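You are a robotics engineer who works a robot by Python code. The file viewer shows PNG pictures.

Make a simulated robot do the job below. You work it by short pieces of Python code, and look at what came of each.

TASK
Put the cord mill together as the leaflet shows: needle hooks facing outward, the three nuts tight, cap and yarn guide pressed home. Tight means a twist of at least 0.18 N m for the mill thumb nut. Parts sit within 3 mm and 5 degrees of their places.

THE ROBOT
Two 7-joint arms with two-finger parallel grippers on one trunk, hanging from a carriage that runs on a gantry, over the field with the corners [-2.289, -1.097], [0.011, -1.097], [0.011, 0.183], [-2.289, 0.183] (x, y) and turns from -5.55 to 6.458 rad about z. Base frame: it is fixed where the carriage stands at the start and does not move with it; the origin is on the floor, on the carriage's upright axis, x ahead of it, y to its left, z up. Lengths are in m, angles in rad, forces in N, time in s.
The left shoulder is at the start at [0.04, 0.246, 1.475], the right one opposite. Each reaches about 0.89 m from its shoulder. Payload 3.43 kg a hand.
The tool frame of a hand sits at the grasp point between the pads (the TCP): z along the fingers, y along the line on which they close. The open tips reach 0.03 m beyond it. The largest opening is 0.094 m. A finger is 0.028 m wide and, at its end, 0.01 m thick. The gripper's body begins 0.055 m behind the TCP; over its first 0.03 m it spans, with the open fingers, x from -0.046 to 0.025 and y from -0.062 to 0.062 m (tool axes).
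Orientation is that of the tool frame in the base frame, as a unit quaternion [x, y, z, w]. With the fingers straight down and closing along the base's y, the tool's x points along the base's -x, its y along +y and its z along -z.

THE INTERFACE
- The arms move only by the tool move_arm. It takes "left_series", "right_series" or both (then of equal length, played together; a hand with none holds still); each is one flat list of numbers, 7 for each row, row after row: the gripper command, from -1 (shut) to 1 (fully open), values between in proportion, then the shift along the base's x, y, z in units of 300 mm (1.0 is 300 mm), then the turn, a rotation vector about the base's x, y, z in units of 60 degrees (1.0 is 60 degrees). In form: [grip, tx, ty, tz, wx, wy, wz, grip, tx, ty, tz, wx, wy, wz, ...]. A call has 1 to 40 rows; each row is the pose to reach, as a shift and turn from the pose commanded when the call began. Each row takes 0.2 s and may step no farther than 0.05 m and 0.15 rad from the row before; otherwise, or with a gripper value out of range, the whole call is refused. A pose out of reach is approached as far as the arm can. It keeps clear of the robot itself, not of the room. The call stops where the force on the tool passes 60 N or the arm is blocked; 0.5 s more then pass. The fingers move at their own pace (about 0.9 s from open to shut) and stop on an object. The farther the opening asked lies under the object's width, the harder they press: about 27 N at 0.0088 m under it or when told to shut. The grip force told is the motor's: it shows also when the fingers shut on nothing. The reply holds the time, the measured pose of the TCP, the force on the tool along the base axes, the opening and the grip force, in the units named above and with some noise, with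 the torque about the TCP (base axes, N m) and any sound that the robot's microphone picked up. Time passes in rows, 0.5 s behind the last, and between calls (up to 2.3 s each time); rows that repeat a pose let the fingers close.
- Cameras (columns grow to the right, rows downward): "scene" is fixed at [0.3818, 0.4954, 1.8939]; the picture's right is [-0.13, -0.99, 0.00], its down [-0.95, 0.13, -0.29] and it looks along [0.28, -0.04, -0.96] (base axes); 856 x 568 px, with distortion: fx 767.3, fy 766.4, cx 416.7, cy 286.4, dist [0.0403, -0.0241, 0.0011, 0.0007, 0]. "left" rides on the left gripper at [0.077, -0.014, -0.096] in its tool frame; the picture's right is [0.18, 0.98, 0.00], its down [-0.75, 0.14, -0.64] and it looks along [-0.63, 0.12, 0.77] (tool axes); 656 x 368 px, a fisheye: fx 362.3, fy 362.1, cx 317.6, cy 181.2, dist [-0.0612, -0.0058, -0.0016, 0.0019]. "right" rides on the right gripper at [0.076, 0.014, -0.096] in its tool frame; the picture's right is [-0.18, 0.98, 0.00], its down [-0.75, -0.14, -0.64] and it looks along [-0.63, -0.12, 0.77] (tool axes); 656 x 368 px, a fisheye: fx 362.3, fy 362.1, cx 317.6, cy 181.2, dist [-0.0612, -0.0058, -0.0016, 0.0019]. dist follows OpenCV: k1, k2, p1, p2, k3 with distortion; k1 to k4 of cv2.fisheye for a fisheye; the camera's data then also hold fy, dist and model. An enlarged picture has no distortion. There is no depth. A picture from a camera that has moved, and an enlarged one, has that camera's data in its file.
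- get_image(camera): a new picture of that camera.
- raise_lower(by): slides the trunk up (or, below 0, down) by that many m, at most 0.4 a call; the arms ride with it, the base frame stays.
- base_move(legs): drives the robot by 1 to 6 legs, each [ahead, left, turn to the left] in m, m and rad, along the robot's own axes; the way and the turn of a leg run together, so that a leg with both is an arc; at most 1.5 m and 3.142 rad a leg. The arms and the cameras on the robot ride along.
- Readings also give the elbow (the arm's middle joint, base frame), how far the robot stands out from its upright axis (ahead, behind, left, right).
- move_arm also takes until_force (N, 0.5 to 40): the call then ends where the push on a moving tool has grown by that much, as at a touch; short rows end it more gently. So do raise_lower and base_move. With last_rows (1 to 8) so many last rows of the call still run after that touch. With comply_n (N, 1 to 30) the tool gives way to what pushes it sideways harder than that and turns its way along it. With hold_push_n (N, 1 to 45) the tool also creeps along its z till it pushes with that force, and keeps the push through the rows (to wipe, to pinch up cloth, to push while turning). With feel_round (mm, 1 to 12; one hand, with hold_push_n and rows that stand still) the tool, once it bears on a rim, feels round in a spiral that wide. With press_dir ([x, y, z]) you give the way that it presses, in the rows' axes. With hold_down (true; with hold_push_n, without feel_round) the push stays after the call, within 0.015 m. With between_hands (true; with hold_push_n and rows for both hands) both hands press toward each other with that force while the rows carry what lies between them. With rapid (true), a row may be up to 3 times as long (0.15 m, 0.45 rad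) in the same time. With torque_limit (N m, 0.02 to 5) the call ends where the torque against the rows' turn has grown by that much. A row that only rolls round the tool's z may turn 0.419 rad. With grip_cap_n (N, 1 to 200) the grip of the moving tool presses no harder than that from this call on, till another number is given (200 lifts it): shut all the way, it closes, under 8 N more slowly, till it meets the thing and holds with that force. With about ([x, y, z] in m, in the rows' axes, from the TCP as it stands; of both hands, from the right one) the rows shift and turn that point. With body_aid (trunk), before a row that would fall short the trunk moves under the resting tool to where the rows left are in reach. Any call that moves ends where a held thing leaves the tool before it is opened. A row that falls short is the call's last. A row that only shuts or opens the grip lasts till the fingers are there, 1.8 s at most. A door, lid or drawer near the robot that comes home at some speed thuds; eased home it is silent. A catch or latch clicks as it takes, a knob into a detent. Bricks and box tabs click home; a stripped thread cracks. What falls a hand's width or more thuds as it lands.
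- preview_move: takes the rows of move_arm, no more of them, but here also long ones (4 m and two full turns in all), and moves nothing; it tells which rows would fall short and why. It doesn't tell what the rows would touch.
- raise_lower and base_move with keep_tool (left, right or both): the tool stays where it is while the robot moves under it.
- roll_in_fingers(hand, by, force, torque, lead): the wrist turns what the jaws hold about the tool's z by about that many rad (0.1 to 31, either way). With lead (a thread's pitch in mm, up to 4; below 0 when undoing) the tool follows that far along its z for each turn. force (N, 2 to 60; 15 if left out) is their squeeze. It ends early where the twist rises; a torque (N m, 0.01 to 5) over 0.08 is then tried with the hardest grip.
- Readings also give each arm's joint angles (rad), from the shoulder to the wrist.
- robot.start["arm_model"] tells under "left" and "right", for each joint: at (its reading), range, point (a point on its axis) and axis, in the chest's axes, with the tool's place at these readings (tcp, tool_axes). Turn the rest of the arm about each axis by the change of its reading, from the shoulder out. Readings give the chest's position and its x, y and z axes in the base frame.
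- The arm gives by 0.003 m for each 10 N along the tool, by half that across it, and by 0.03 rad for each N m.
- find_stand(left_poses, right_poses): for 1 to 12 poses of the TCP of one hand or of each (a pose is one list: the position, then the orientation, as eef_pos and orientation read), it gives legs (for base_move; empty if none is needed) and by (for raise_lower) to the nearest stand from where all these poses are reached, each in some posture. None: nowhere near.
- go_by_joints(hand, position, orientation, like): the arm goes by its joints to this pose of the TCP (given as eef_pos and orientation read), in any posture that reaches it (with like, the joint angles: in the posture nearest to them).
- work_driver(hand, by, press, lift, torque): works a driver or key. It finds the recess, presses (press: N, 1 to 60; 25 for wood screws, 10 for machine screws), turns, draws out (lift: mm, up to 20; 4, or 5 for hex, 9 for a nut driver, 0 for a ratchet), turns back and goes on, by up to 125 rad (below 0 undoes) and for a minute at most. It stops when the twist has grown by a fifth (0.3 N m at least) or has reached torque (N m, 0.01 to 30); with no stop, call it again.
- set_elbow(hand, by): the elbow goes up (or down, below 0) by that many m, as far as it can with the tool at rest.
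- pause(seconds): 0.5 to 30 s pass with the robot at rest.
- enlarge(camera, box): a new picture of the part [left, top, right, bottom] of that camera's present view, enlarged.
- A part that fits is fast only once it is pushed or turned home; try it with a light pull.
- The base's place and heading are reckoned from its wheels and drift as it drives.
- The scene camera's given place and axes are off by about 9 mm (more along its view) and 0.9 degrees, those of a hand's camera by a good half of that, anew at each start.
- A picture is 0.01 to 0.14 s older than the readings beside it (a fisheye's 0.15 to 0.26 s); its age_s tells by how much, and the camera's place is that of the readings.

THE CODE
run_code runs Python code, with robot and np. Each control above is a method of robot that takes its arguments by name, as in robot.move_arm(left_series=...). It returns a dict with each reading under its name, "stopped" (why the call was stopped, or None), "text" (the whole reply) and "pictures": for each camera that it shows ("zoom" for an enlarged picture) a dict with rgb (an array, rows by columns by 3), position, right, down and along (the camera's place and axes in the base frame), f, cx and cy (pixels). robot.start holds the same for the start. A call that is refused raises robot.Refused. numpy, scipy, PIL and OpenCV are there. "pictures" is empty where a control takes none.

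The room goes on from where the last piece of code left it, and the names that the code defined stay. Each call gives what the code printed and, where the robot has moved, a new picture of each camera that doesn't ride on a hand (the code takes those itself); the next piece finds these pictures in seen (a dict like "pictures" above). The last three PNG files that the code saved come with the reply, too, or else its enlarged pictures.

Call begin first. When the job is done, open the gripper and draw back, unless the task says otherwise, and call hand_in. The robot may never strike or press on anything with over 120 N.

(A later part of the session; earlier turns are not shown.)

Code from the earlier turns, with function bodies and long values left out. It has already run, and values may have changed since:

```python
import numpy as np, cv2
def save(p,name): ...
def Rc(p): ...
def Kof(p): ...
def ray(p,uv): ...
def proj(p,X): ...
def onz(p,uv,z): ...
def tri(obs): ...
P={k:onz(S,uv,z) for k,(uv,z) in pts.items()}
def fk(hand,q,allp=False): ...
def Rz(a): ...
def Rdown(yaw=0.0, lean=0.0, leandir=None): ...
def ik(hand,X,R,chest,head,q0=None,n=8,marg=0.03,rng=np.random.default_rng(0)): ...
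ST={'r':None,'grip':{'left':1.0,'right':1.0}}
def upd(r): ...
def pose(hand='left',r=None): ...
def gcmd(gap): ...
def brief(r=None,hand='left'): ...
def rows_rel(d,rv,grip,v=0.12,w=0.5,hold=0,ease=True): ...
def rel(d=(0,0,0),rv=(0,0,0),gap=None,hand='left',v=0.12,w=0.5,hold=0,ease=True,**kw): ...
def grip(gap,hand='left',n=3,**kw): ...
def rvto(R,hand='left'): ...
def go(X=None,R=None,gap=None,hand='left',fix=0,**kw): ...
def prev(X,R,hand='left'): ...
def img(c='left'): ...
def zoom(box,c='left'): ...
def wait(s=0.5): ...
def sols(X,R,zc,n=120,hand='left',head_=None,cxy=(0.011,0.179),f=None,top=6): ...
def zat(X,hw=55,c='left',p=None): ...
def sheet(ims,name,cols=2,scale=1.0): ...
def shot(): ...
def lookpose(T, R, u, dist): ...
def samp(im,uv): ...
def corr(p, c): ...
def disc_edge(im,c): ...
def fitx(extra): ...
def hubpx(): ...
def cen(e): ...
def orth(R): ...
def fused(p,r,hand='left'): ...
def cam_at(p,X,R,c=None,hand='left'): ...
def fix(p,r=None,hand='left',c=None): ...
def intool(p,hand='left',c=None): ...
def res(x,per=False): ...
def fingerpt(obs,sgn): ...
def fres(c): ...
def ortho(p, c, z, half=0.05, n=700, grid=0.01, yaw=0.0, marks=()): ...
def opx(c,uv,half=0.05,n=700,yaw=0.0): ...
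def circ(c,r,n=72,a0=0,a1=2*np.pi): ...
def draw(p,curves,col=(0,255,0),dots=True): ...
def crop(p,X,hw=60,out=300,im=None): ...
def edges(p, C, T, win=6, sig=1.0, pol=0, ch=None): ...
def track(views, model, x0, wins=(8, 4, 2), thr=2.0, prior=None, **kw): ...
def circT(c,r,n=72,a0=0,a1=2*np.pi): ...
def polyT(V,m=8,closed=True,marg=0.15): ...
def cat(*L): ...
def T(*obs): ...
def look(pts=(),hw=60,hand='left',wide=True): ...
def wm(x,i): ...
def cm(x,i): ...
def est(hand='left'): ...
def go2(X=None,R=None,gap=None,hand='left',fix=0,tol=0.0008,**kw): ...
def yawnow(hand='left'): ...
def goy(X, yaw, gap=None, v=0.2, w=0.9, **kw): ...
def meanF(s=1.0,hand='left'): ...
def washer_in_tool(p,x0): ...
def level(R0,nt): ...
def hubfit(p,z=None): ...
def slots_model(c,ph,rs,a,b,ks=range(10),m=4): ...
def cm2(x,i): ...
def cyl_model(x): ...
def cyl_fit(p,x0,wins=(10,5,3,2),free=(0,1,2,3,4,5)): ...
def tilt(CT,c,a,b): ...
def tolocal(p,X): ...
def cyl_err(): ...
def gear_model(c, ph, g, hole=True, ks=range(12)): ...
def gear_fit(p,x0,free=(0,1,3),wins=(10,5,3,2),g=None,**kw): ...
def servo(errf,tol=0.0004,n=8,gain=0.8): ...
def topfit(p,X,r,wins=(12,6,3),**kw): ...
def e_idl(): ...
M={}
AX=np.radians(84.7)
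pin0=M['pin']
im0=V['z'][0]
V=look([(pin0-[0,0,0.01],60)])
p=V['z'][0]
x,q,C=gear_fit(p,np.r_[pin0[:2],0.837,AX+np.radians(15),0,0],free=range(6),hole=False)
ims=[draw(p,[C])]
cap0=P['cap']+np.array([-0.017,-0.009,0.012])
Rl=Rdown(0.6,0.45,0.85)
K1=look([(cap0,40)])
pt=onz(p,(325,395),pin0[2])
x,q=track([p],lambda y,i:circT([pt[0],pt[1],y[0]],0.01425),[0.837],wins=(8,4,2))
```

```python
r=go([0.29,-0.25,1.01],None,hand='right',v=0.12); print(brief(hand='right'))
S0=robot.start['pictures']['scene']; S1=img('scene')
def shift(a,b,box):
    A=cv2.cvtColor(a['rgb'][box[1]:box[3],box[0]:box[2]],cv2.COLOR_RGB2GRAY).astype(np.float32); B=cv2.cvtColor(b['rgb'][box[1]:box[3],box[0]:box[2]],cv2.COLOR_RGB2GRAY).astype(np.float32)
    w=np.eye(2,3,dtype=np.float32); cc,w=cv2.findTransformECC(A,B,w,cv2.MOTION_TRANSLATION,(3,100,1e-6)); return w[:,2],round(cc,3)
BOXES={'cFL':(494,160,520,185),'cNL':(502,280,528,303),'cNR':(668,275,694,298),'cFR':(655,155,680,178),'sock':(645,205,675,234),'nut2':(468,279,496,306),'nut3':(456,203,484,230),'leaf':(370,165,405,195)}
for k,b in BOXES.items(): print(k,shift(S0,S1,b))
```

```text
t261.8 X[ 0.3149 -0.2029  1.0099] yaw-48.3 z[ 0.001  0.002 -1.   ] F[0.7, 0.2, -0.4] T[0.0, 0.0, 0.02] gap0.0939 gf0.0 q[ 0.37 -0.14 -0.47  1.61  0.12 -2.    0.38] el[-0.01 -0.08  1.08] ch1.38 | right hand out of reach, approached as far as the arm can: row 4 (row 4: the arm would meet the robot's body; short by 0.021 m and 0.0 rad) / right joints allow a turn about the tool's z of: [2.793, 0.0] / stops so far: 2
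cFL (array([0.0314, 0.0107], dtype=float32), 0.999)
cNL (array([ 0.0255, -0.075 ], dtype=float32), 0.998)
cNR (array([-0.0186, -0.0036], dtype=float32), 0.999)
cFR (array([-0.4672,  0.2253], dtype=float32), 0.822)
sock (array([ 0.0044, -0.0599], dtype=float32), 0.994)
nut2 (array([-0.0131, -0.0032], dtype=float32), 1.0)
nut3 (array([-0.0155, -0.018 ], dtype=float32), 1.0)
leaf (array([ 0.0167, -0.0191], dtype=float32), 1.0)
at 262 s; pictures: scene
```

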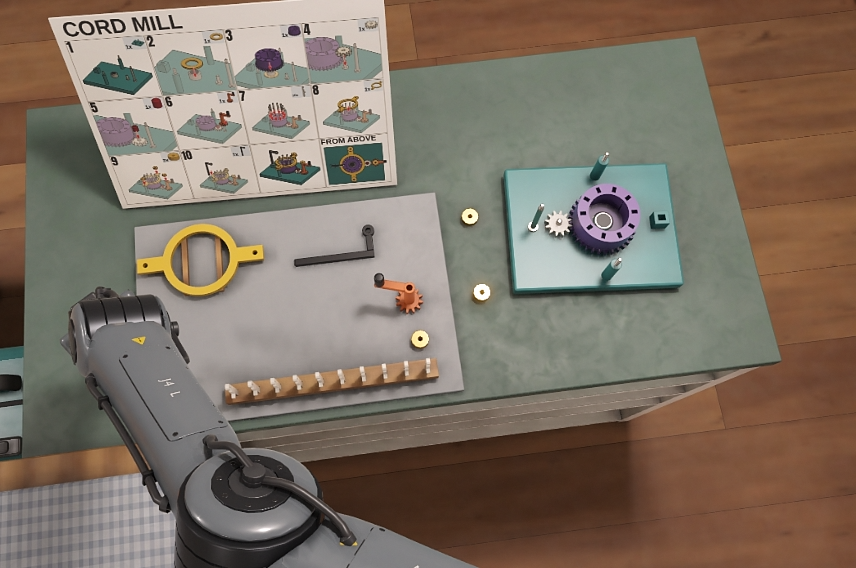

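```python
Rr_=Rdown(-0.5,0.7,-0.5)
print(prev([0.36,-0.22,1.04],Rr_,'right'))
r=go([0.36,-0.22,1.04],Rr_,hand='right',v=0.12); print(brief(hand='right'))
r=upd(robot.raise_lower(by=-0.12,keep_tool='left')); print(brief()); print(brief(hand='right'))
c1=onz(K1['z'][0],(301,1045-656),0.82); print(c1)
```

```text
every row is in reach
t263.9 X[ 0.3602 -0.2185  1.04  ] yaw-28.6 z[ 0.564 -0.305 -0.767] F[-0.1, 0.3, -0.3] T[-0.02, 0.0, 0.0] gap0.0939 gf0.0 q[ 0.24  0.07 -0.61  1.86  0.01 -1.35  0.3 ] el[-0.08 -0.1   1.05] ch1.38 | right joints allow a turn about the tool's z of: [1.571, -5.934] / stops so far: 2
t266.3 X[0.6498 0.8496 0.942 ] yaw35.6 z[ 0.29   0.324 -0.901] F[-0.2, -0.2, -0.4] T[-0.01, -0.01, 0.01] gap0.0596 gf0.1 q[ 1.32  2.14 -1.97  1.05 -0.74  0.11  2.09] el[0.34 0.63 1.29] ch1.2613 | stops so far: 2
t266.3 X[ 0.3606 -0.2182  0.9209] yaw-28.6 z[ 0.564 -0.305 -0.767] F[-0.2, -0.5, 0.4] T[-0.01, 0.0, 0.01] gap0.0939 gf0.1 q[ 0.25  0.08 -0.61  1.86 -0.02 -1.35  0.33] el[-0.08 -0.1   0.94] ch1.2613 | stops so far: 2
[0.709  0.9139 0.82  ]
at 266 s; pictures: scene
```

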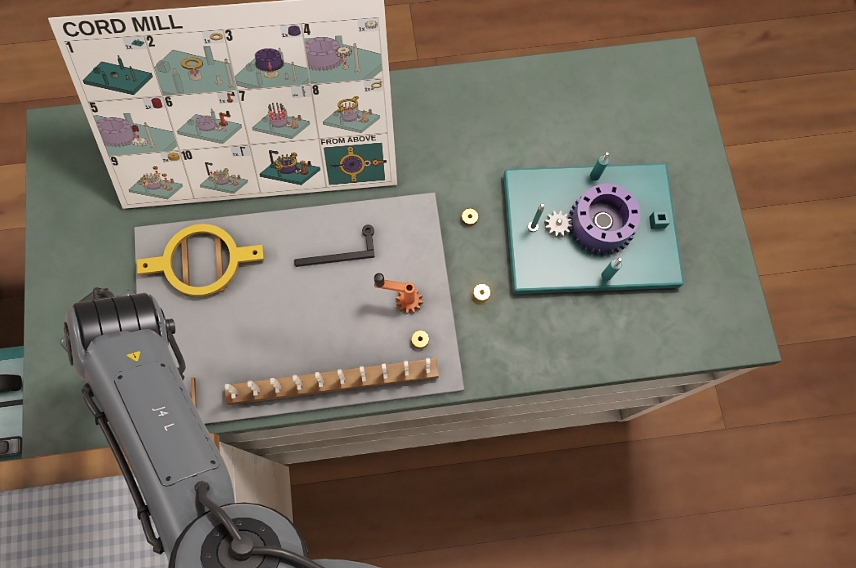

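```python
az=np.arctan2(c1[1]-0.313,c1[0]-0.221); print(az)
r=go2([0.62,0.79,0.97],Rdown(0.3),v=0.15); print(brief())
r=goy([0.62,0.79,0.97],az-np.pi,gap=0.04); print(brief())
Rcap=Rdown(az-np.pi,0.58,az)
u=np.array([np.cos(az),np.sin(az),0]); 
X=c1-Rcap[:,2]*0.09; print(X,prev(X,Rcap))
r=go2(X,Rcap,v=0.1); print(brief())
K2=look([(c1,40)]); sheet([K2['w'],K2['z'][0]],'a.png')
```

```text
0.8886969042948671
t267.9 X[0.6197 0.7908 0.9701] yaw17.2 z[-0.001  0.004 -1.   ] F[0.7, -0.1, 0.6] T[0.01, 0.04, -0.02] gap0.0596 gf0.1 q[ 1.    1.99 -1.84  0.87 -1.04  0.66  1.75] el[0.4  0.6  1.31] ch1.2613 | left joints allow a turn about the tool's z of: [6.283, -1.571] / stops so far: 2
t274.0 X[0.6201 0.7905 0.9712] yaw-128.9 z[ 0.     0.004 -1.   ] F[-0.2, -0.3, -0.3] T[0.01, 0.0, -0.02] gap0.0409 gf0.1 q[ 0.4   2.01 -1.91  1.1  -0.15  0.87 -0.09] el[0.42 0.57 1.36] ch1.2613 | left joints allow a turn about the tool's z of: [4.189, -4.189] / stops so far: 2
[0.678  0.8757 0.8953] every row is in reach
t275.9 X[0.676  0.8782 0.8937] yaw-129.0 z[ 0.341  0.422 -0.84 ] F[0.5, 0.1, 0.2] T[0.0, 0.0, 0.0] gap0.0409 gf0.0 q[ 0.71  1.77 -2.38  0.92  0.06  0.23  0.08] el[0.44 0.57 1.28] ch1.2613 | left joints allow a turn about the tool's z of: [3.491, -5.934] / stops so far: 2
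at 276 s; pictures: scene, a.png
```

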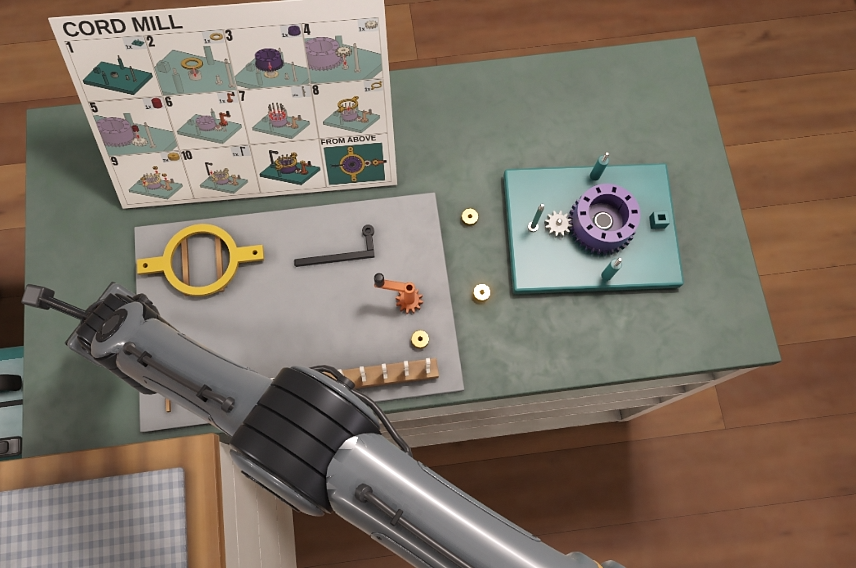

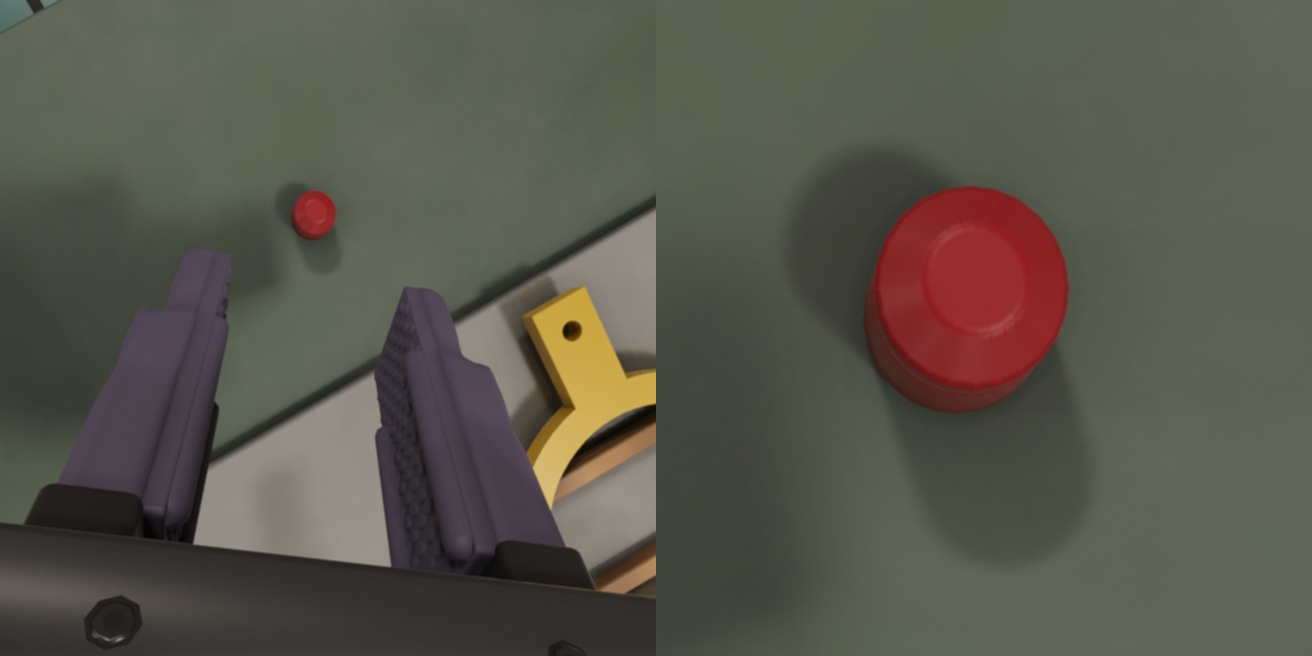

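```python
ctop,e=tri([(K1['z'][0],(301,1045-656)),(K2['z'][0],(975-656,279))]); print(ctop,e)
p=K2['z'][0]
x,q=track([p],lambda y,i:circT([y[0],y[1],ctop[2]-0.0025],y[2],36),np.r_[ctop[:2],0.007],wins=(15,8,4,2)); print(x,q)
rc=x[2]
# bottom rim: nearest point to the camera in the first view
p1=K1['z'][0]; d=ray(p1,(300,875-656)); o=p1['position']; hd=np.linalg.norm(ctop[:2]-o[:2])-rc; print('table z',o[2]+d[2]*hd/np.linalg.norm(d[:2]))
ZT=o[2]+d[2]*hd/np.linalg.norm(d[:2])
# lowest finger corner is at tool (-0.014,0,0.03); put it 2 mm over the table and 4 mm short of the cap's axis
corner=np.r_[ctop[:2]-u[:2]*0.004,ZT+0.002]; Xg=corner-Rcap@np.array([-0.014,0,0.03]); print(Xg,(Rcap@np.array([-0.014,0,0.03])),(Rcap@np.array([0.014,0,0.03])))
r=upd(robot.raise_lower(by=-0.07,keep_tool='left')); print(brief())
print(prev(Xg,Rcap))
r=go2(Xg+[0,0,0.025],Rcap,gap=0.03,v=0.06,fix=1); print(brief())
K3=look([(ctop,40)]); sheet([K3['w'],draw(K3['z'][0],[circ(ctop-[0,0,0.0025],rc)])],'a.png')
```

```text
[0.7121 0.9182 0.8153] [0.7, 0.7]
[0.7116 0.9185 0.0074] (36, 0.9722222222222222, 0.20975666505449397)
table z 0.7999345525873466
[0.7066 0.9115 0.8347] [ 0.003   0.0037 -0.0328] [ 0.0177  0.0219 -0.0174]
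t278.1 X[0.676  0.8777 0.8936] yaw-129.0 z[ 0.341  0.422 -0.84 ] F[0.2, 0.3, -0.2] T[0.0, 0.04, -0.02] gap0.0409 gf0.0 q[ 0.54  1.94 -2.06  1.05 -0.06  0.27 -0.07] el[0.42 0.58 1.27] ch1.1937 | stops so far: 2
every row is in reach
t281.9 X[0.7081 0.9117 0.8597] yaw-128.9 z[ 0.347  0.429 -0.834] F[0.2, -0.5, 0.1] T[-0.02, -0.02, 0.01] gap0.0293 gf0.2 q[-0.75  1.48 -1.6   0.38  0.59  0.34  0.83] el[0.45 0.57 1.14] ch1.1893 | left joints allow a turn about the tool's z of: [3.84, -2.269] / stops so far: 2
at 282 s; pictures: scene, a.png
```

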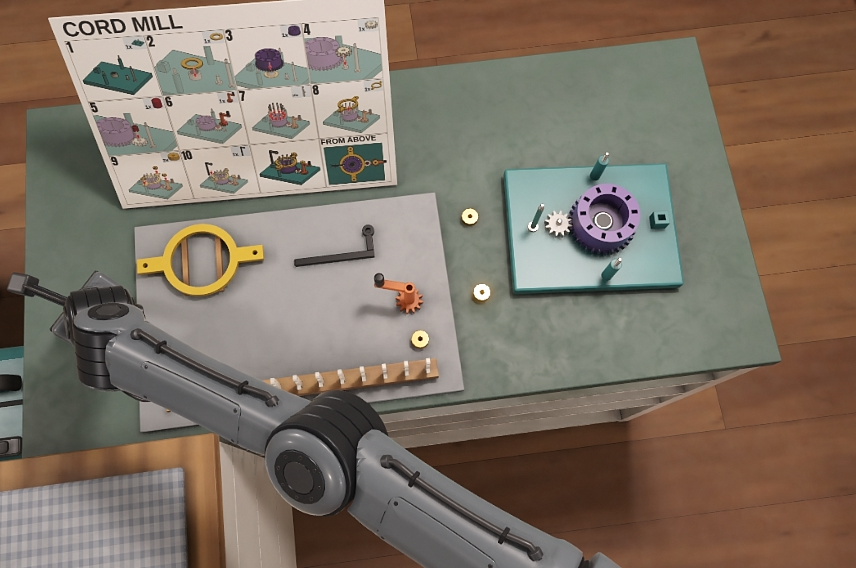

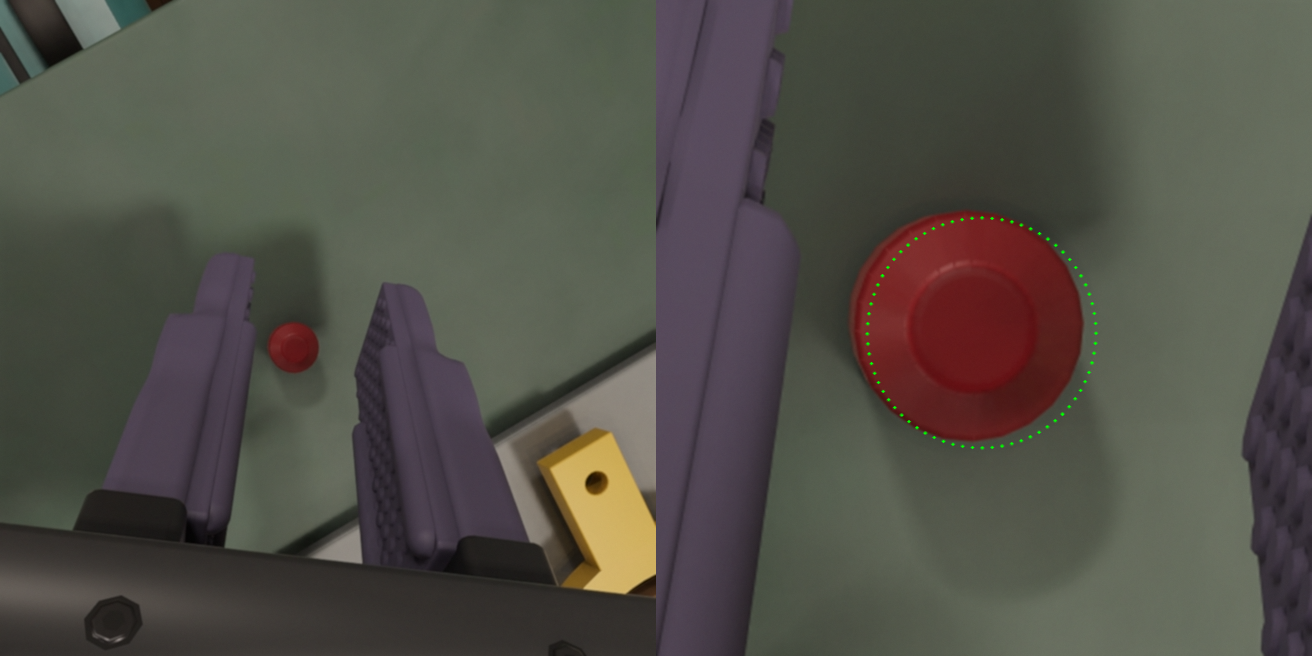

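```python
p=K3['z'][0]; c2,q=topfit(p,ctop,0.0036,wins=(20,10,4)); print(c2,q,tolocal(p,c2))
corner=np.r_[c2[:2]-u[:2]*0.003,0.81]; Xg=corner-p['R']@np.array([-0.014,0,0.03]); e=(Xg-p['X']); print(e)
r=rel([e[0],e[1],0],hold=1); print(brief())
r=upd(robot.raise_lower(by=-0.03,until_force=3)); print(brief())
Xt,Rt=est(); print('corner z',(Xt+Rt@[-0.014,0,0.03])[2], meanF())
K4=look([(ctop,50)]); p=K4['z'][0]; c3,q=topfit(p,c2,0.0036,wins=(20,10,4)); print(c3,q,tolocal(p,c3)); sheet([K4['w'],p],'a.png')
```

```text
[0.7121 0.9187 0.8153] (23, 0.5652173913043478, 0.6847432055834277) [-0.0173 -0.0003  0.0416]
[ 0.0002  0.0007 -0.0168]
t283.0 X[0.7069 0.9127 0.86  ] yaw-128.9 z[ 0.346  0.431 -0.834] F[-0.3, -0.6, 0.6] T[0.01, 0.0, 0.0] gap0.0293 gf0.1 q[-0.76  1.46 -1.59  0.35  0.59  0.35  0.84] el[0.44 0.57 1.14] ch1.1892 | left joints allow a turn about the tool's z of: [3.84, -2.269] / stops so far: 2
t285.5 X[0.7078 0.9132 0.8323] yaw-128.9 z[ 0.348  0.427 -0.835] F[0.4, 0.0, 0.0] T[-0.01, -0.01, 0.01] gap0.0293 gf0.0 q[-0.79  1.46 -1.52  0.37  0.57  0.36  0.79] el[0.44 0.57 1.12] ch1.1639 STOP:the force on the tool changed by as much as was asked; the commanded pose is now the measured one | stops so far: 2 / stopped: the force on the tool changed by as much as was asked; the commanded pose is now the measured one
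corner z 0.7999906916668451 (array([-0.3,  0.1,  0.4]), array([-0.01, -0.04,  0.02]))
[0.7114 0.919  0.8153] (21, 0.6190476190476191, 0.8085900599057795) [-0.0037 -0.0007  0.0184]
at 287 s; pictures: scene, a.png
```

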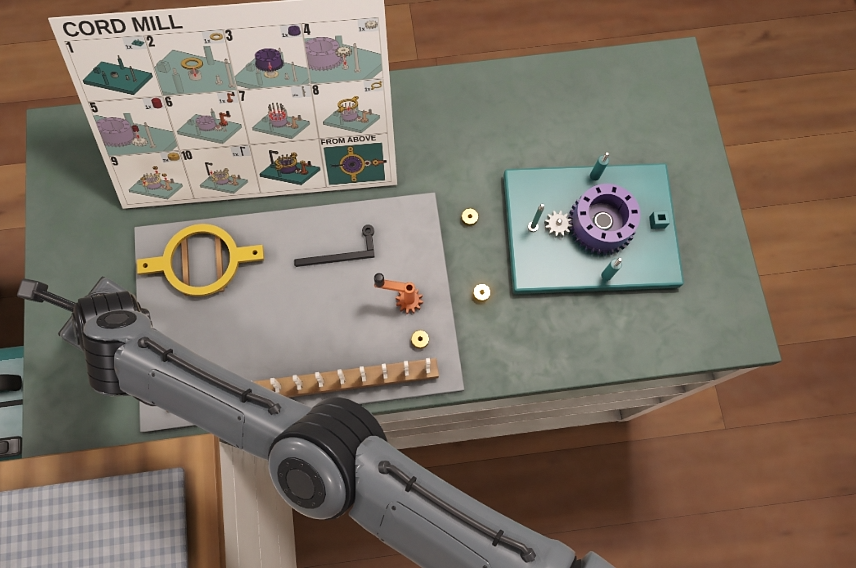

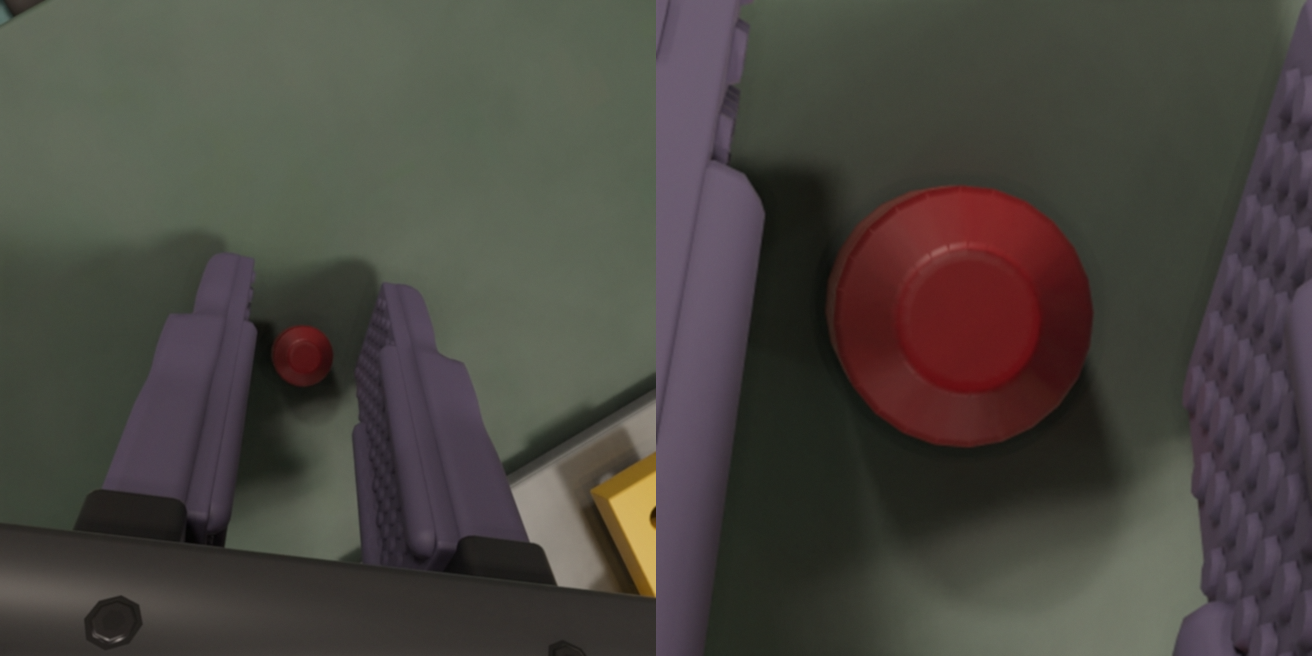

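```python
r=upd(robot.raise_lower(by=0.001))
r=grip(0.0,n=5,grip_cap_n=12); print(brief())
r=upd(robot.raise_lower(by=0.08)); print(brief())
Ka=look([(pose()[0]+Rcap@[-0.0037,0,0.0184],50)],wide=False)
r=go2([0.68,0.85,0.93],Rcap,v=0.1); print(brief())
r=go2([0.675,0.62,0.93],Rcap,v=0.12); print(brief())
r=go2([0.675,0.62,0.853],Rcap,v=0.08,fix=1); print(brief())
r=upd(robot.raise_lower(by=-0.018,until_force=2.5)); print(brief())
Kb=look([(pose()[0]+Rcap@[-0.0037,0,0.0184],50)],wide=False); sheet([Ka['z'][0],Kb['z'][0]],'a.png')
```

```text
t289.8 X[0.7075 0.9119 0.8334] yaw-128.9 z[ 0.348  0.43  -0.833] F[0.2, 0.0, -0.2] T[0.01, 0.02, 0.01] gap0.0142 gf10.9 q[-0.8   1.47 -1.52  0.37  0.57  0.36  0.8 ] el[0.44 0.57 1.12] ch1.164 | left joints allow a turn about the tool's z of: [3.84, -2.269] / stops so far: 2
t291.4 X[0.7058 0.913  0.9126] yaw-128.9 z[ 0.348  0.43  -0.833] F[-0.7, 0.9, -0.1] T[-0.04, -0.02, -0.01] gap0.0142 gf10.3 q[-0.79  1.46 -1.52  0.37  0.56  0.35  0.79] el[0.44 0.57 1.2 ] ch1.2438 | stops so far: 2
t293.1 X[0.6794 0.8492 0.9318] yaw-129.1 z[ 0.342  0.425 -0.838] F[-1.0, 0.7, 0.1] T[0.03, 0.0, -0.03] gap0.0142 gf10.0 q[-0.76  1.86 -1.53  1.1   0.5   0.08  0.61] el[0.5  0.5  1.29] ch1.2438 | left joints allow a turn about the tool's z of: [3.665, -5.934] / stops so far: 2
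t295.7 X[0.6758 0.6195 0.9288] yaw-129.1 z[ 0.348  0.425 -0.836] F[0.0, 0.6, 0.5] T[0.01, 0.0, -0.03] gap0.0142 gf10.4 q[-0.72  2.34 -1.13  1.83  0.07 -0.18  0.59] el[0.52 0.38 1.4 ] ch1.2436 | left joints allow a turn about the tool's z of: [3.84, -2.793] / stops so far: 2
t297.5 X[0.673  0.6198 0.8541] yaw-129.1 z[ 0.348  0.425 -0.836] F[0.2, 0.0, 0.2] T[0.0, -0.01, -0.01] gap0.0142 gf10.0 q[-0.82  2.14 -0.93  1.72 -0.06 -0.26  0.56] el[0.53 0.42 1.34] ch1.2448 | left joints allow a turn about the tool's z of: [3.665, -2.793] / stops so far: 2
t299.1 X[0.6754 0.6183 0.8414] yaw-129.1 z[ 0.348  0.425 -0.836] F[-0.1, 0.0, -0.5] T[0.0, -0.04, 0.04] gap0.0142 gf10.0 q[-0.81  2.14 -0.93  1.72 -0.06 -0.26  0.56] el[0.53 0.42 1.33] ch1.2333 STOP:the force on the tool changed by as much as was asked; the commanded pose is now the measured one | stops so far: 2 / stopped: the force on the tool changed by as much as was asked; the commanded pose is now the measured one
at 300 s; pictures: scene, a.png
```

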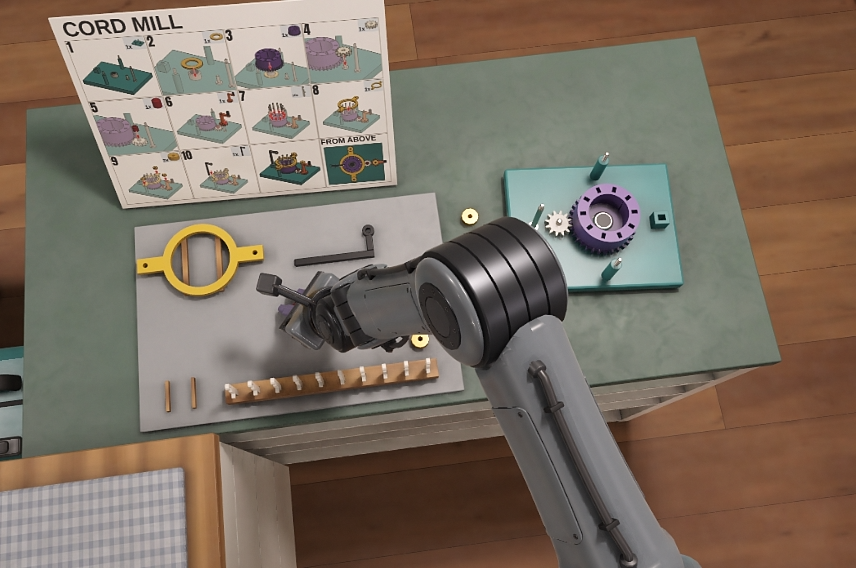

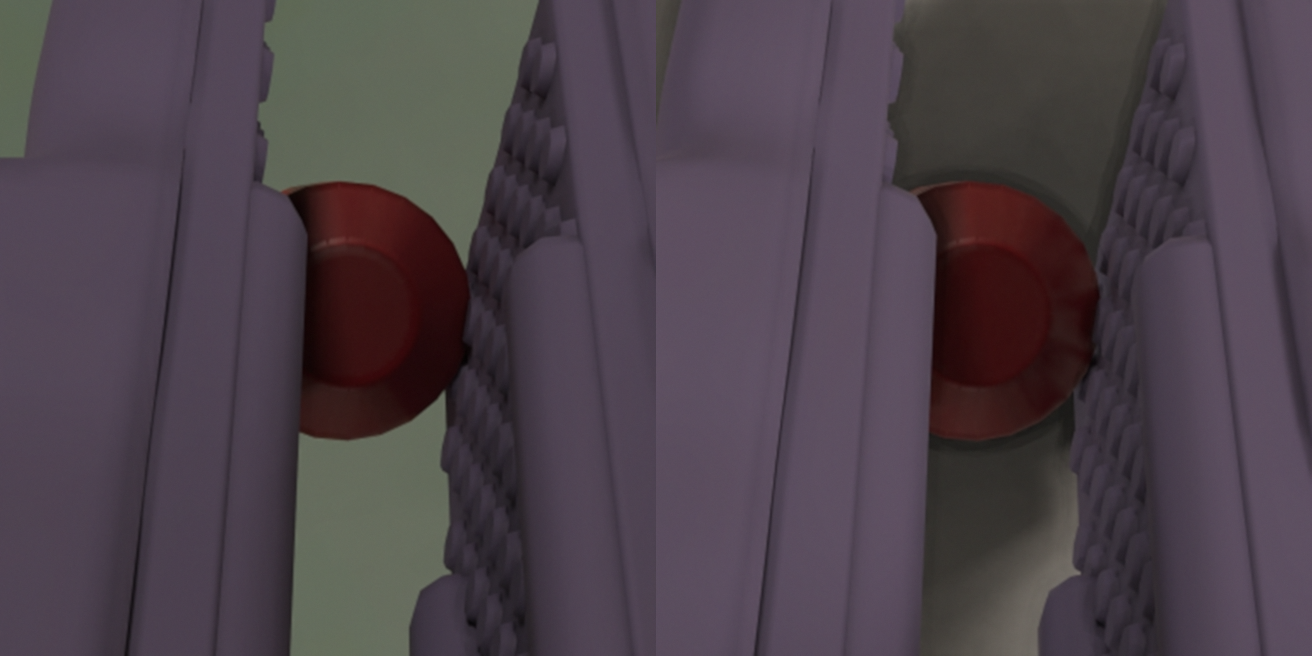

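```python
cap1=est()[0]+Rcap@[-0.0037,0,0.0184]; cap1[2]=0.8233; print(cap1)
r=grip(0.03,n=3,grip_cap_n=200)
r=upd(robot.raise_lower(by=0.09)); print(brief())
yl=AX-np.pi
r=go2([cap1[0],cap1[1],0.93],Rdown(yl),v=0.1); print(brief())
r=upd(robot.set_elbow(hand='left',by=-0.09)); print(brief())
r=go2([cap1[0],cap1[1],0.87],Rdown(yl),v=0.08,fix=1); print(brief())
K5=look([(cap1,40)]); p=K5['z'][0]; c4,q=topfit(p,cap1,0.0037,wins=(25,10,4)); print(c4,q,tolocal(p,c4))
sheet([K5['w'],draw(p,[circ(c4,0.0037),circ(c4-[0,0,0.0025],0.0073),circ(c4-[0,0,0.0153],0.0073)])],'a.png')
```

```text
[0.6798 0.6244 0.8233]
t302.4 X[0.6748 0.6193 0.9312] yaw-129.1 z[ 0.348  0.425 -0.836] F[-0.1, 0.9, -0.4] T[-0.01, 0.02, -0.01] gap0.0303 gf0.1 q[-0.81  2.14 -0.94  1.72 -0.06 -0.26  0.56] el[0.53 0.41 1.43] ch1.3221 | stops so far: 2
t304.7 X[0.6796 0.6249 0.9303] yaw-95.1 z[ 0.  0. -1.] F[0.1, -0.2, 0.1] T[0.0, -0.01, 0.0] gap0.0303 gf0.2 q[-0.48  1.95 -1.16  1.32  0.11  0.58  0.96] el[0.5  0.49 1.4 ] ch1.3222 | left joints allow a turn about the tool's z of: [4.363, -2.443] / stops so far: 2
t308.4 X[0.6799 0.6247 0.9306] yaw-95.3 z[ 0.001 -0.001 -1.   ] F[0.9, 0.8, 0.9] T[0.01, -0.03, -0.02] gap0.0303 gf0.0 q[ 1.46  1.87 -2.01  1.15 -1.08  0.24  0.09] el[0.42 0.59 1.32] ch1.3247 | stops so far: 2
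t310.2 X[0.6803 0.6251 0.8697] yaw-95.3 z[ 0.001 -0.001 -1.   ] F[-0.4, 0.3, 0.2] T[0.02, 0.02, -0.01] gap0.0303 gf0.2 q[ 1.48  1.74 -2.33  1.08 -0.79  0.38  0.24] el[0.45 0.56 1.31] ch1.3247 | left joints allow a turn about the tool's z of: [3.491, -3.491] / stops so far: 2
[0.6792 0.624  0.8233] (29, 0.41379310344827586, 1.7549972001196161) [-0.001  -0.0012  0.0463]
at 311 s; pictures: scene, a.png
```

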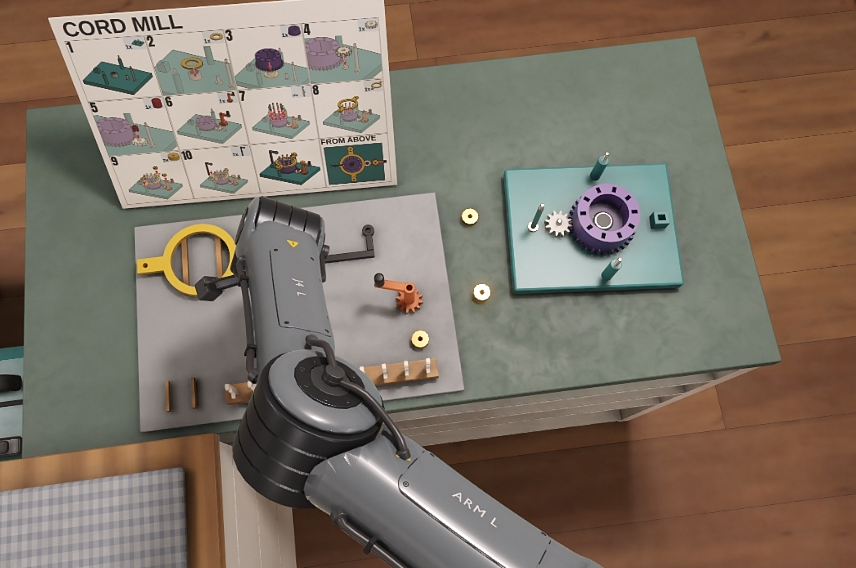

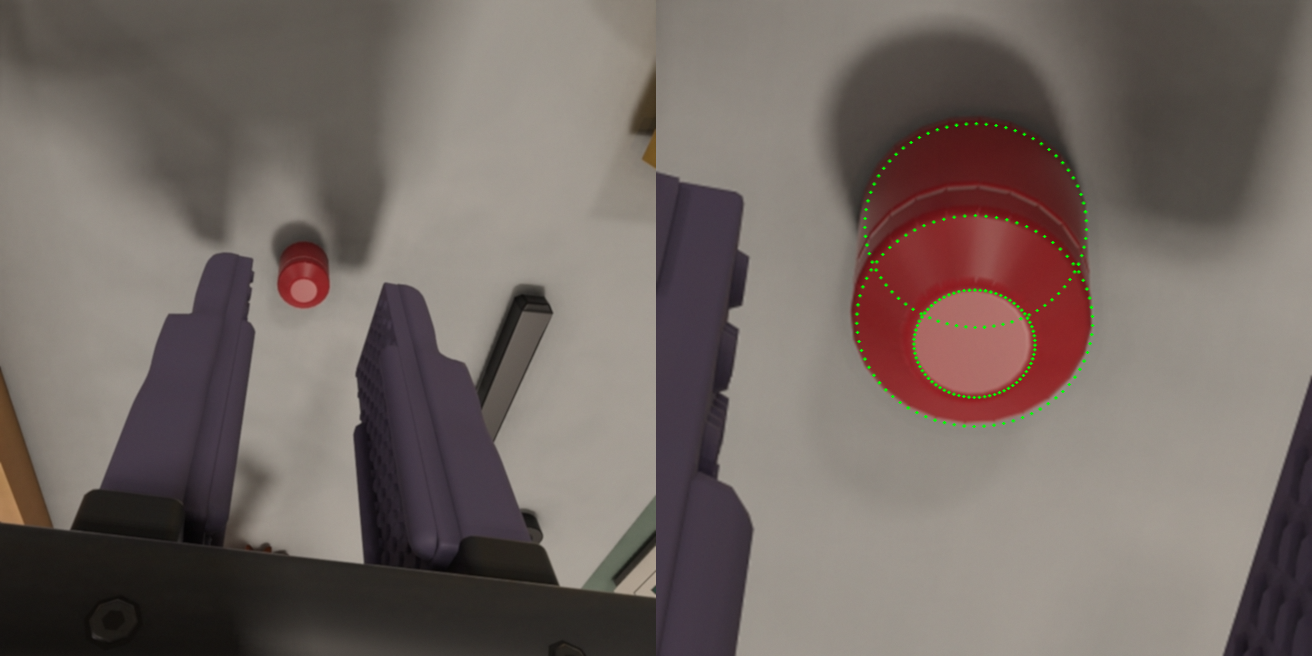

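```python
e=c4-p['X']; r=rel([e[0],e[1],0],hold=1)
X0=est()[0]; r=upd(robot.raise_lower(by=0.8405-X0[2],until_force=4)); print(brief())
K=look([(cap1,40)],wide=False); p=K['z'][0]; print(tolocal(p,topfit(p,c4,0.0036,wins=(25,10,4))[0]))
r=grip(0.0,n=5,grip_cap_n=25); print(brief())
zg=est()[0][2]
r=upd(robot.raise_lower(by=0.05)); print(brief())
K6=look([(pose()[0]+[0,0,-0.024],40)],wide=False); p=K6['z'][0]
c5,q=topfit(p,p['X']+p['R']@[0,0,zg-0.8233],0.0036,wins=(25,10,4)); cap_t=tolocal(p,c5); print(cap_t,q)
save(draw(p,[circ(c5,0.0036),circ(c5-[0,0,0.0028],0.0075),circ(c5-[0,0,0.0153],0.0075)]),'a.png')
```

```text
t316.1 X[0.6795 0.6256 0.8414] yaw-95.3 z[-0.001  0.001 -1.   ] F[-0.4, 0.0, 0.4] T[-0.01, 0.03, 0.01] gap0.0303 gf0.0 q[ 1.49  1.74 -2.34  1.08 -0.78  0.37  0.24] el[0.44 0.57 1.28] ch1.2988 | stops so far: 2
[-0.     -0.0004  0.0182]
t318.1 X[0.6799 0.6253 0.8415] yaw-95.3 z[ 0.001 -0.001 -1.   ] F[-0.6, 0.7, -0.8] T[0.01, 0.0, 0.0] gap0.0141 gf26.8 q[ 1.49  1.74 -2.34  1.08 -0.78  0.37  0.24] el[0.45 0.57 1.28] ch1.2988 | left joints allow a turn about the tool's z of: [3.491, -3.491] / stops so far: 2
t319.4 X[0.6804 0.6242 0.8913] yaw-95.3 z[ 0.001 -0.001 -1.   ] F[-0.6, 0.2, -0.5] T[0.02, 0.01, 0.01] gap0.0141 gf27.1 q[ 1.49  1.75 -2.32  1.09 -0.8   0.36  0.23] el[0.45 0.57 1.32] ch1.3452 | stops so far: 2
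[-0.0002  0.0003  0.0182] (17, 0.35294117647058826, 1.5679177243877898)
at 320 s; pictures: scene, a.png
```

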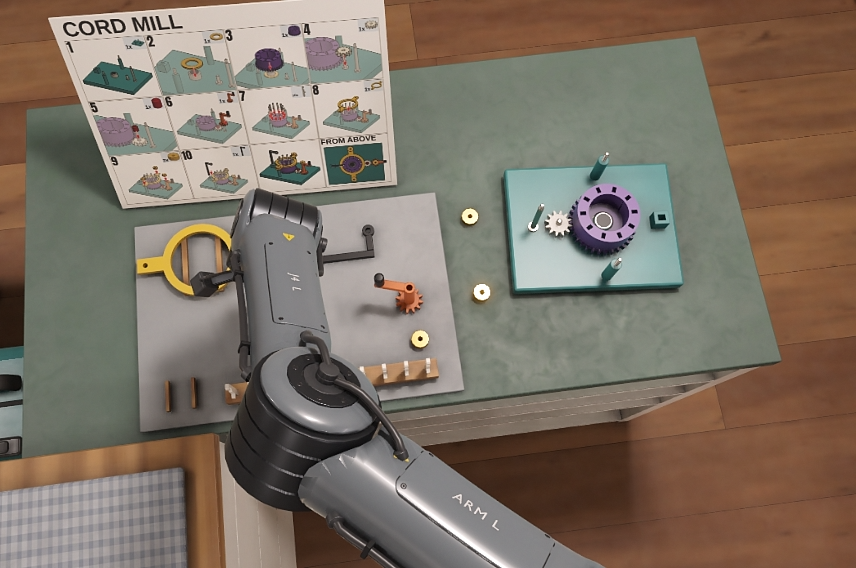

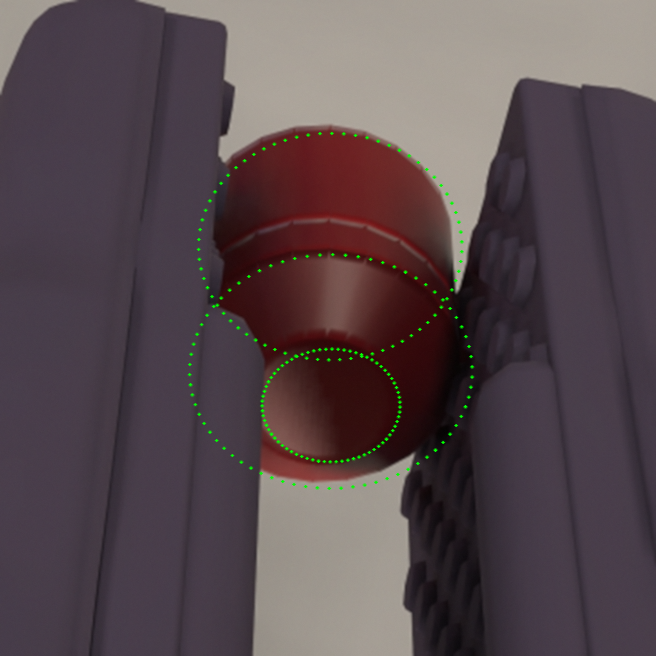

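```python
cap_b=np.array([0.0002,-0.0002,0.0335])
r=rel([0,0,0.075]); print(brief())
r=go2([0.72,0.42,0.965],Rdown(yl),v=0.15); print(brief())
r=go2([pin0[0],pin0[1],0.96],Rdown(yl),v=0.15); print(brief())
r=go2([pin0[0],pin0[1],0.905],Rdown(yl),v=0.06,fix=2); print(brief())
def e_cap():
    global PV
    V=look([(pin0,35)],wide=False); p=V['z'][0]; t,q=topfit(p,pin0,0.0024,wins=(25,12,6,3)); PV=draw(p,[circ(t,0.0024,24)])
    b=p['X']+p['R']@cap_b; e=(t-b)[:2]; print('err',e*1000,q,t,b,p['R'][:,2]); return e
ok=servo(e_cap); print(ok); save(PV,'a.png')
```

```text
t321.1 X[0.6797 0.6258 0.967 ] yaw-95.3 z[ 0.001 -0.001 -1.   ] F[-0.4, -0.3, -0.8] T[0.04, 0.0, 0.0] gap0.0141 gf26.6 q[ 1.4   1.89 -1.92  1.18 -1.11  0.24  0.09] el[0.42 0.59 1.35] ch1.3452 | left joints allow a turn about the tool's z of: [4.363, -3.142] / stops so far: 2
t322.8 X[0.7186 0.419  0.964 ] yaw-95.6 z[-0.006  0.    -1.   ] F[-0.4, -0.4, -0.1] T[0.02, 0.03, 0.04] gap0.0141 gf26.7 q[ 1.52  1.63 -1.91  1.39 -1.19  0.08  0.52] el[0.48 0.53 1.34] ch1.3476 | left joints allow a turn about the tool's z of: [3.491, -2.443] / stops so far: 2
t324.8 X[0.758  0.2278 0.9603] yaw-95.0 z[ 0.003 -0.    -1.   ] F[-0.3, 0.8, 0.7] T[0.02, 0.01, -0.02] gap0.0141 gf26.8 q[ 1.46  1.19 -1.82  1.19 -1.22  0.09  0.78] el[0.55 0.4  1.32] ch1.3476 | left joints allow a turn about the tool's z of: [4.014, -2.269] / stops so far: 2
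t327.1 X[0.754  0.225  0.9041] yaw-95.1 z[-0.007  0.002 -1.   ] F[0.3, -0.8, 0.1] T[-0.01, 0.02, 0.01] gap0.0141 gf27.1 q[ 1.35  1.12 -1.86  1.1  -1.1   0.13  0.79] el[0.55 0.38 1.3 ] ch1.3447 | left joints allow a turn about the tool's z of: [4.014, -2.269] / stops so far: 2
err [1.5339 0.8935] (14, 0.5714285714285714, 0.7877980196872425) [0.7553 0.2264 0.8468] [0.7538 0.2255 0.8708] [-0.0072  0.0024 -1.    ]
err [ 0.6661 -0.7816] (17, 0.5882352941176471, 0.8946389797418439) [0.756  0.2262 0.8468] [0.7553 0.227  0.8718] [-0.007   0.0025 -1.    ]
err [-1.1064 -0.1588] (18, 0.5555555555555556, 0.9473985128452436) [0.7552 0.2262 0.8468] [0.7563 0.2264 0.8718] [-0.0069  0.0019 -1.    ]
err [-0.2422  0.8577] (12, 0.5833333333333334, 0.512092117912997) [0.7564 0.2261 0.8468] [0.7566 0.2253 0.8711] [-0.0068  0.0023 -1.    ]
err [0.0525 0.6816] (16, 0.75, 0.9403374502861896) [0.7554 0.2265 0.8468] [0.7554 0.2258 0.8704] [-0.0061  0.0026 -1.    ]
err [ 0.4448 -1.7783] (15, 0.5333333333333333, 0.9587561116929432) [0.7561 0.2258 0.8468] [0.7556 0.2276 0.8704] [-0.0065  0.0019 -1.    ]
err [-0.0828 -0.7377] (15, 0.4666666666666667, 1.0444259899255037) [0.7553 0.2257 0.8468] [0.7554 0.2265 0.8708] [-0.0061  0.0028 -1.    ]
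err [-0.1178 -0.7311] (16, 0.5625, 0.7673743482395999) [0.7552 0.2258 0.8468] [0.7554 0.2265 0.8708] [-0.0061  0.0028 -1.    ]
False
at 335 s; pictures: scene, a.png
```

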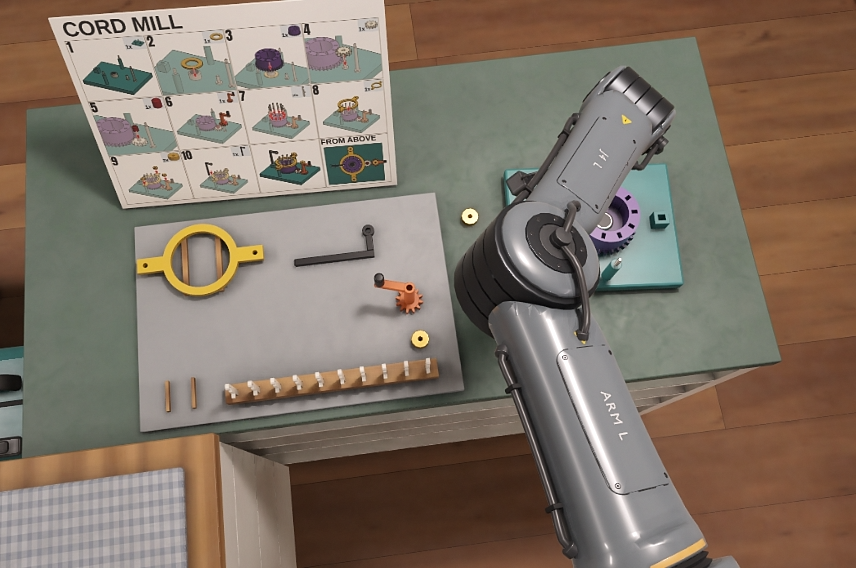

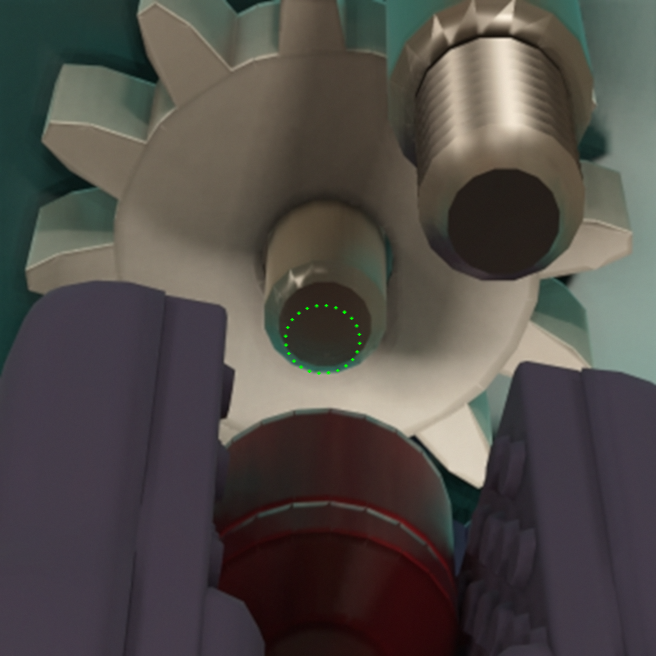

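```python
def e_cap():
    global PV
    V=look([(pin0,35)],wide=False); p=V['z'][0]; t,q=topfit(p,pin0+[0,0.0007,0],0.003,wins=(15,8,4)); PV=draw(p,[circ(t,0.003,24)])
    b=p['X']+p['R']@cap_b; e=(t-b)[:2]; print('err',e*1000,q,t,b,p['R'][:,2]); return e
ok=servo(e_cap,tol=0.0005,n=4,gain=0.6); print(ok)
z0=est()[0][2]
r=upd(robot.raise_lower(by=-(z0-0.0335-0.8468-0.002))); print(brief())
r=upd(robot.raise_lower(by=-0.012,until_force=3)); print(brief())
print('cap bottom',est()[0][2]-0.0335)
V=look([(pin0,45)],wide=False); sheet([PV,V['z'][0]],'a.png')
```

```text
err [-0.8854  1.273 ] (32, 1.0, 0.25644395403627024) [0.7554 0.2256 0.8468] [0.7563 0.2243 0.8712] [-0.0066  0.0021 -1.    ]
err [-0.0263  0.353 ] (29, 0.9655172413793104, 0.48053049229799055) [0.7549 0.2262 0.8468] [0.7549 0.2259 0.8705] [-0.0078  0.0013 -1.    ]
True
t337.8 X[0.7549 0.2255 0.8828] yaw-95.1 z[-0.007  0.002 -1.   ] F[-0.6, 0.3, 0.0] T[0.02, -0.03, 0.03] gap0.0141 gf27.5 q[ 1.38  1.11 -1.92  1.1  -1.07  0.15  0.8 ] el[0.55 0.38 1.28] ch1.3252 | stops so far: 2
t338.8 X[0.756  0.2258 0.8803] yaw-95.1 z[-0.007  0.005 -1.   ] F[-0.3, 0.8, 0.0] T[0.02, -0.01, 0.02] gap0.0141 gf27.0 q[ 1.38  1.11 -1.9   1.1  -1.08  0.14  0.8 ] el[0.55 0.38 1.28] ch1.3209 STOP:the force on the tool changed by as much as was asked; the commanded pose is now the measured one | stops so far: 2 / stopped: the force on the tool changed by as much as was asked; the commanded pose is now the measured one
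cap bottom 0.8464965730007727
at 339 s; pictures: scene, a.png
```

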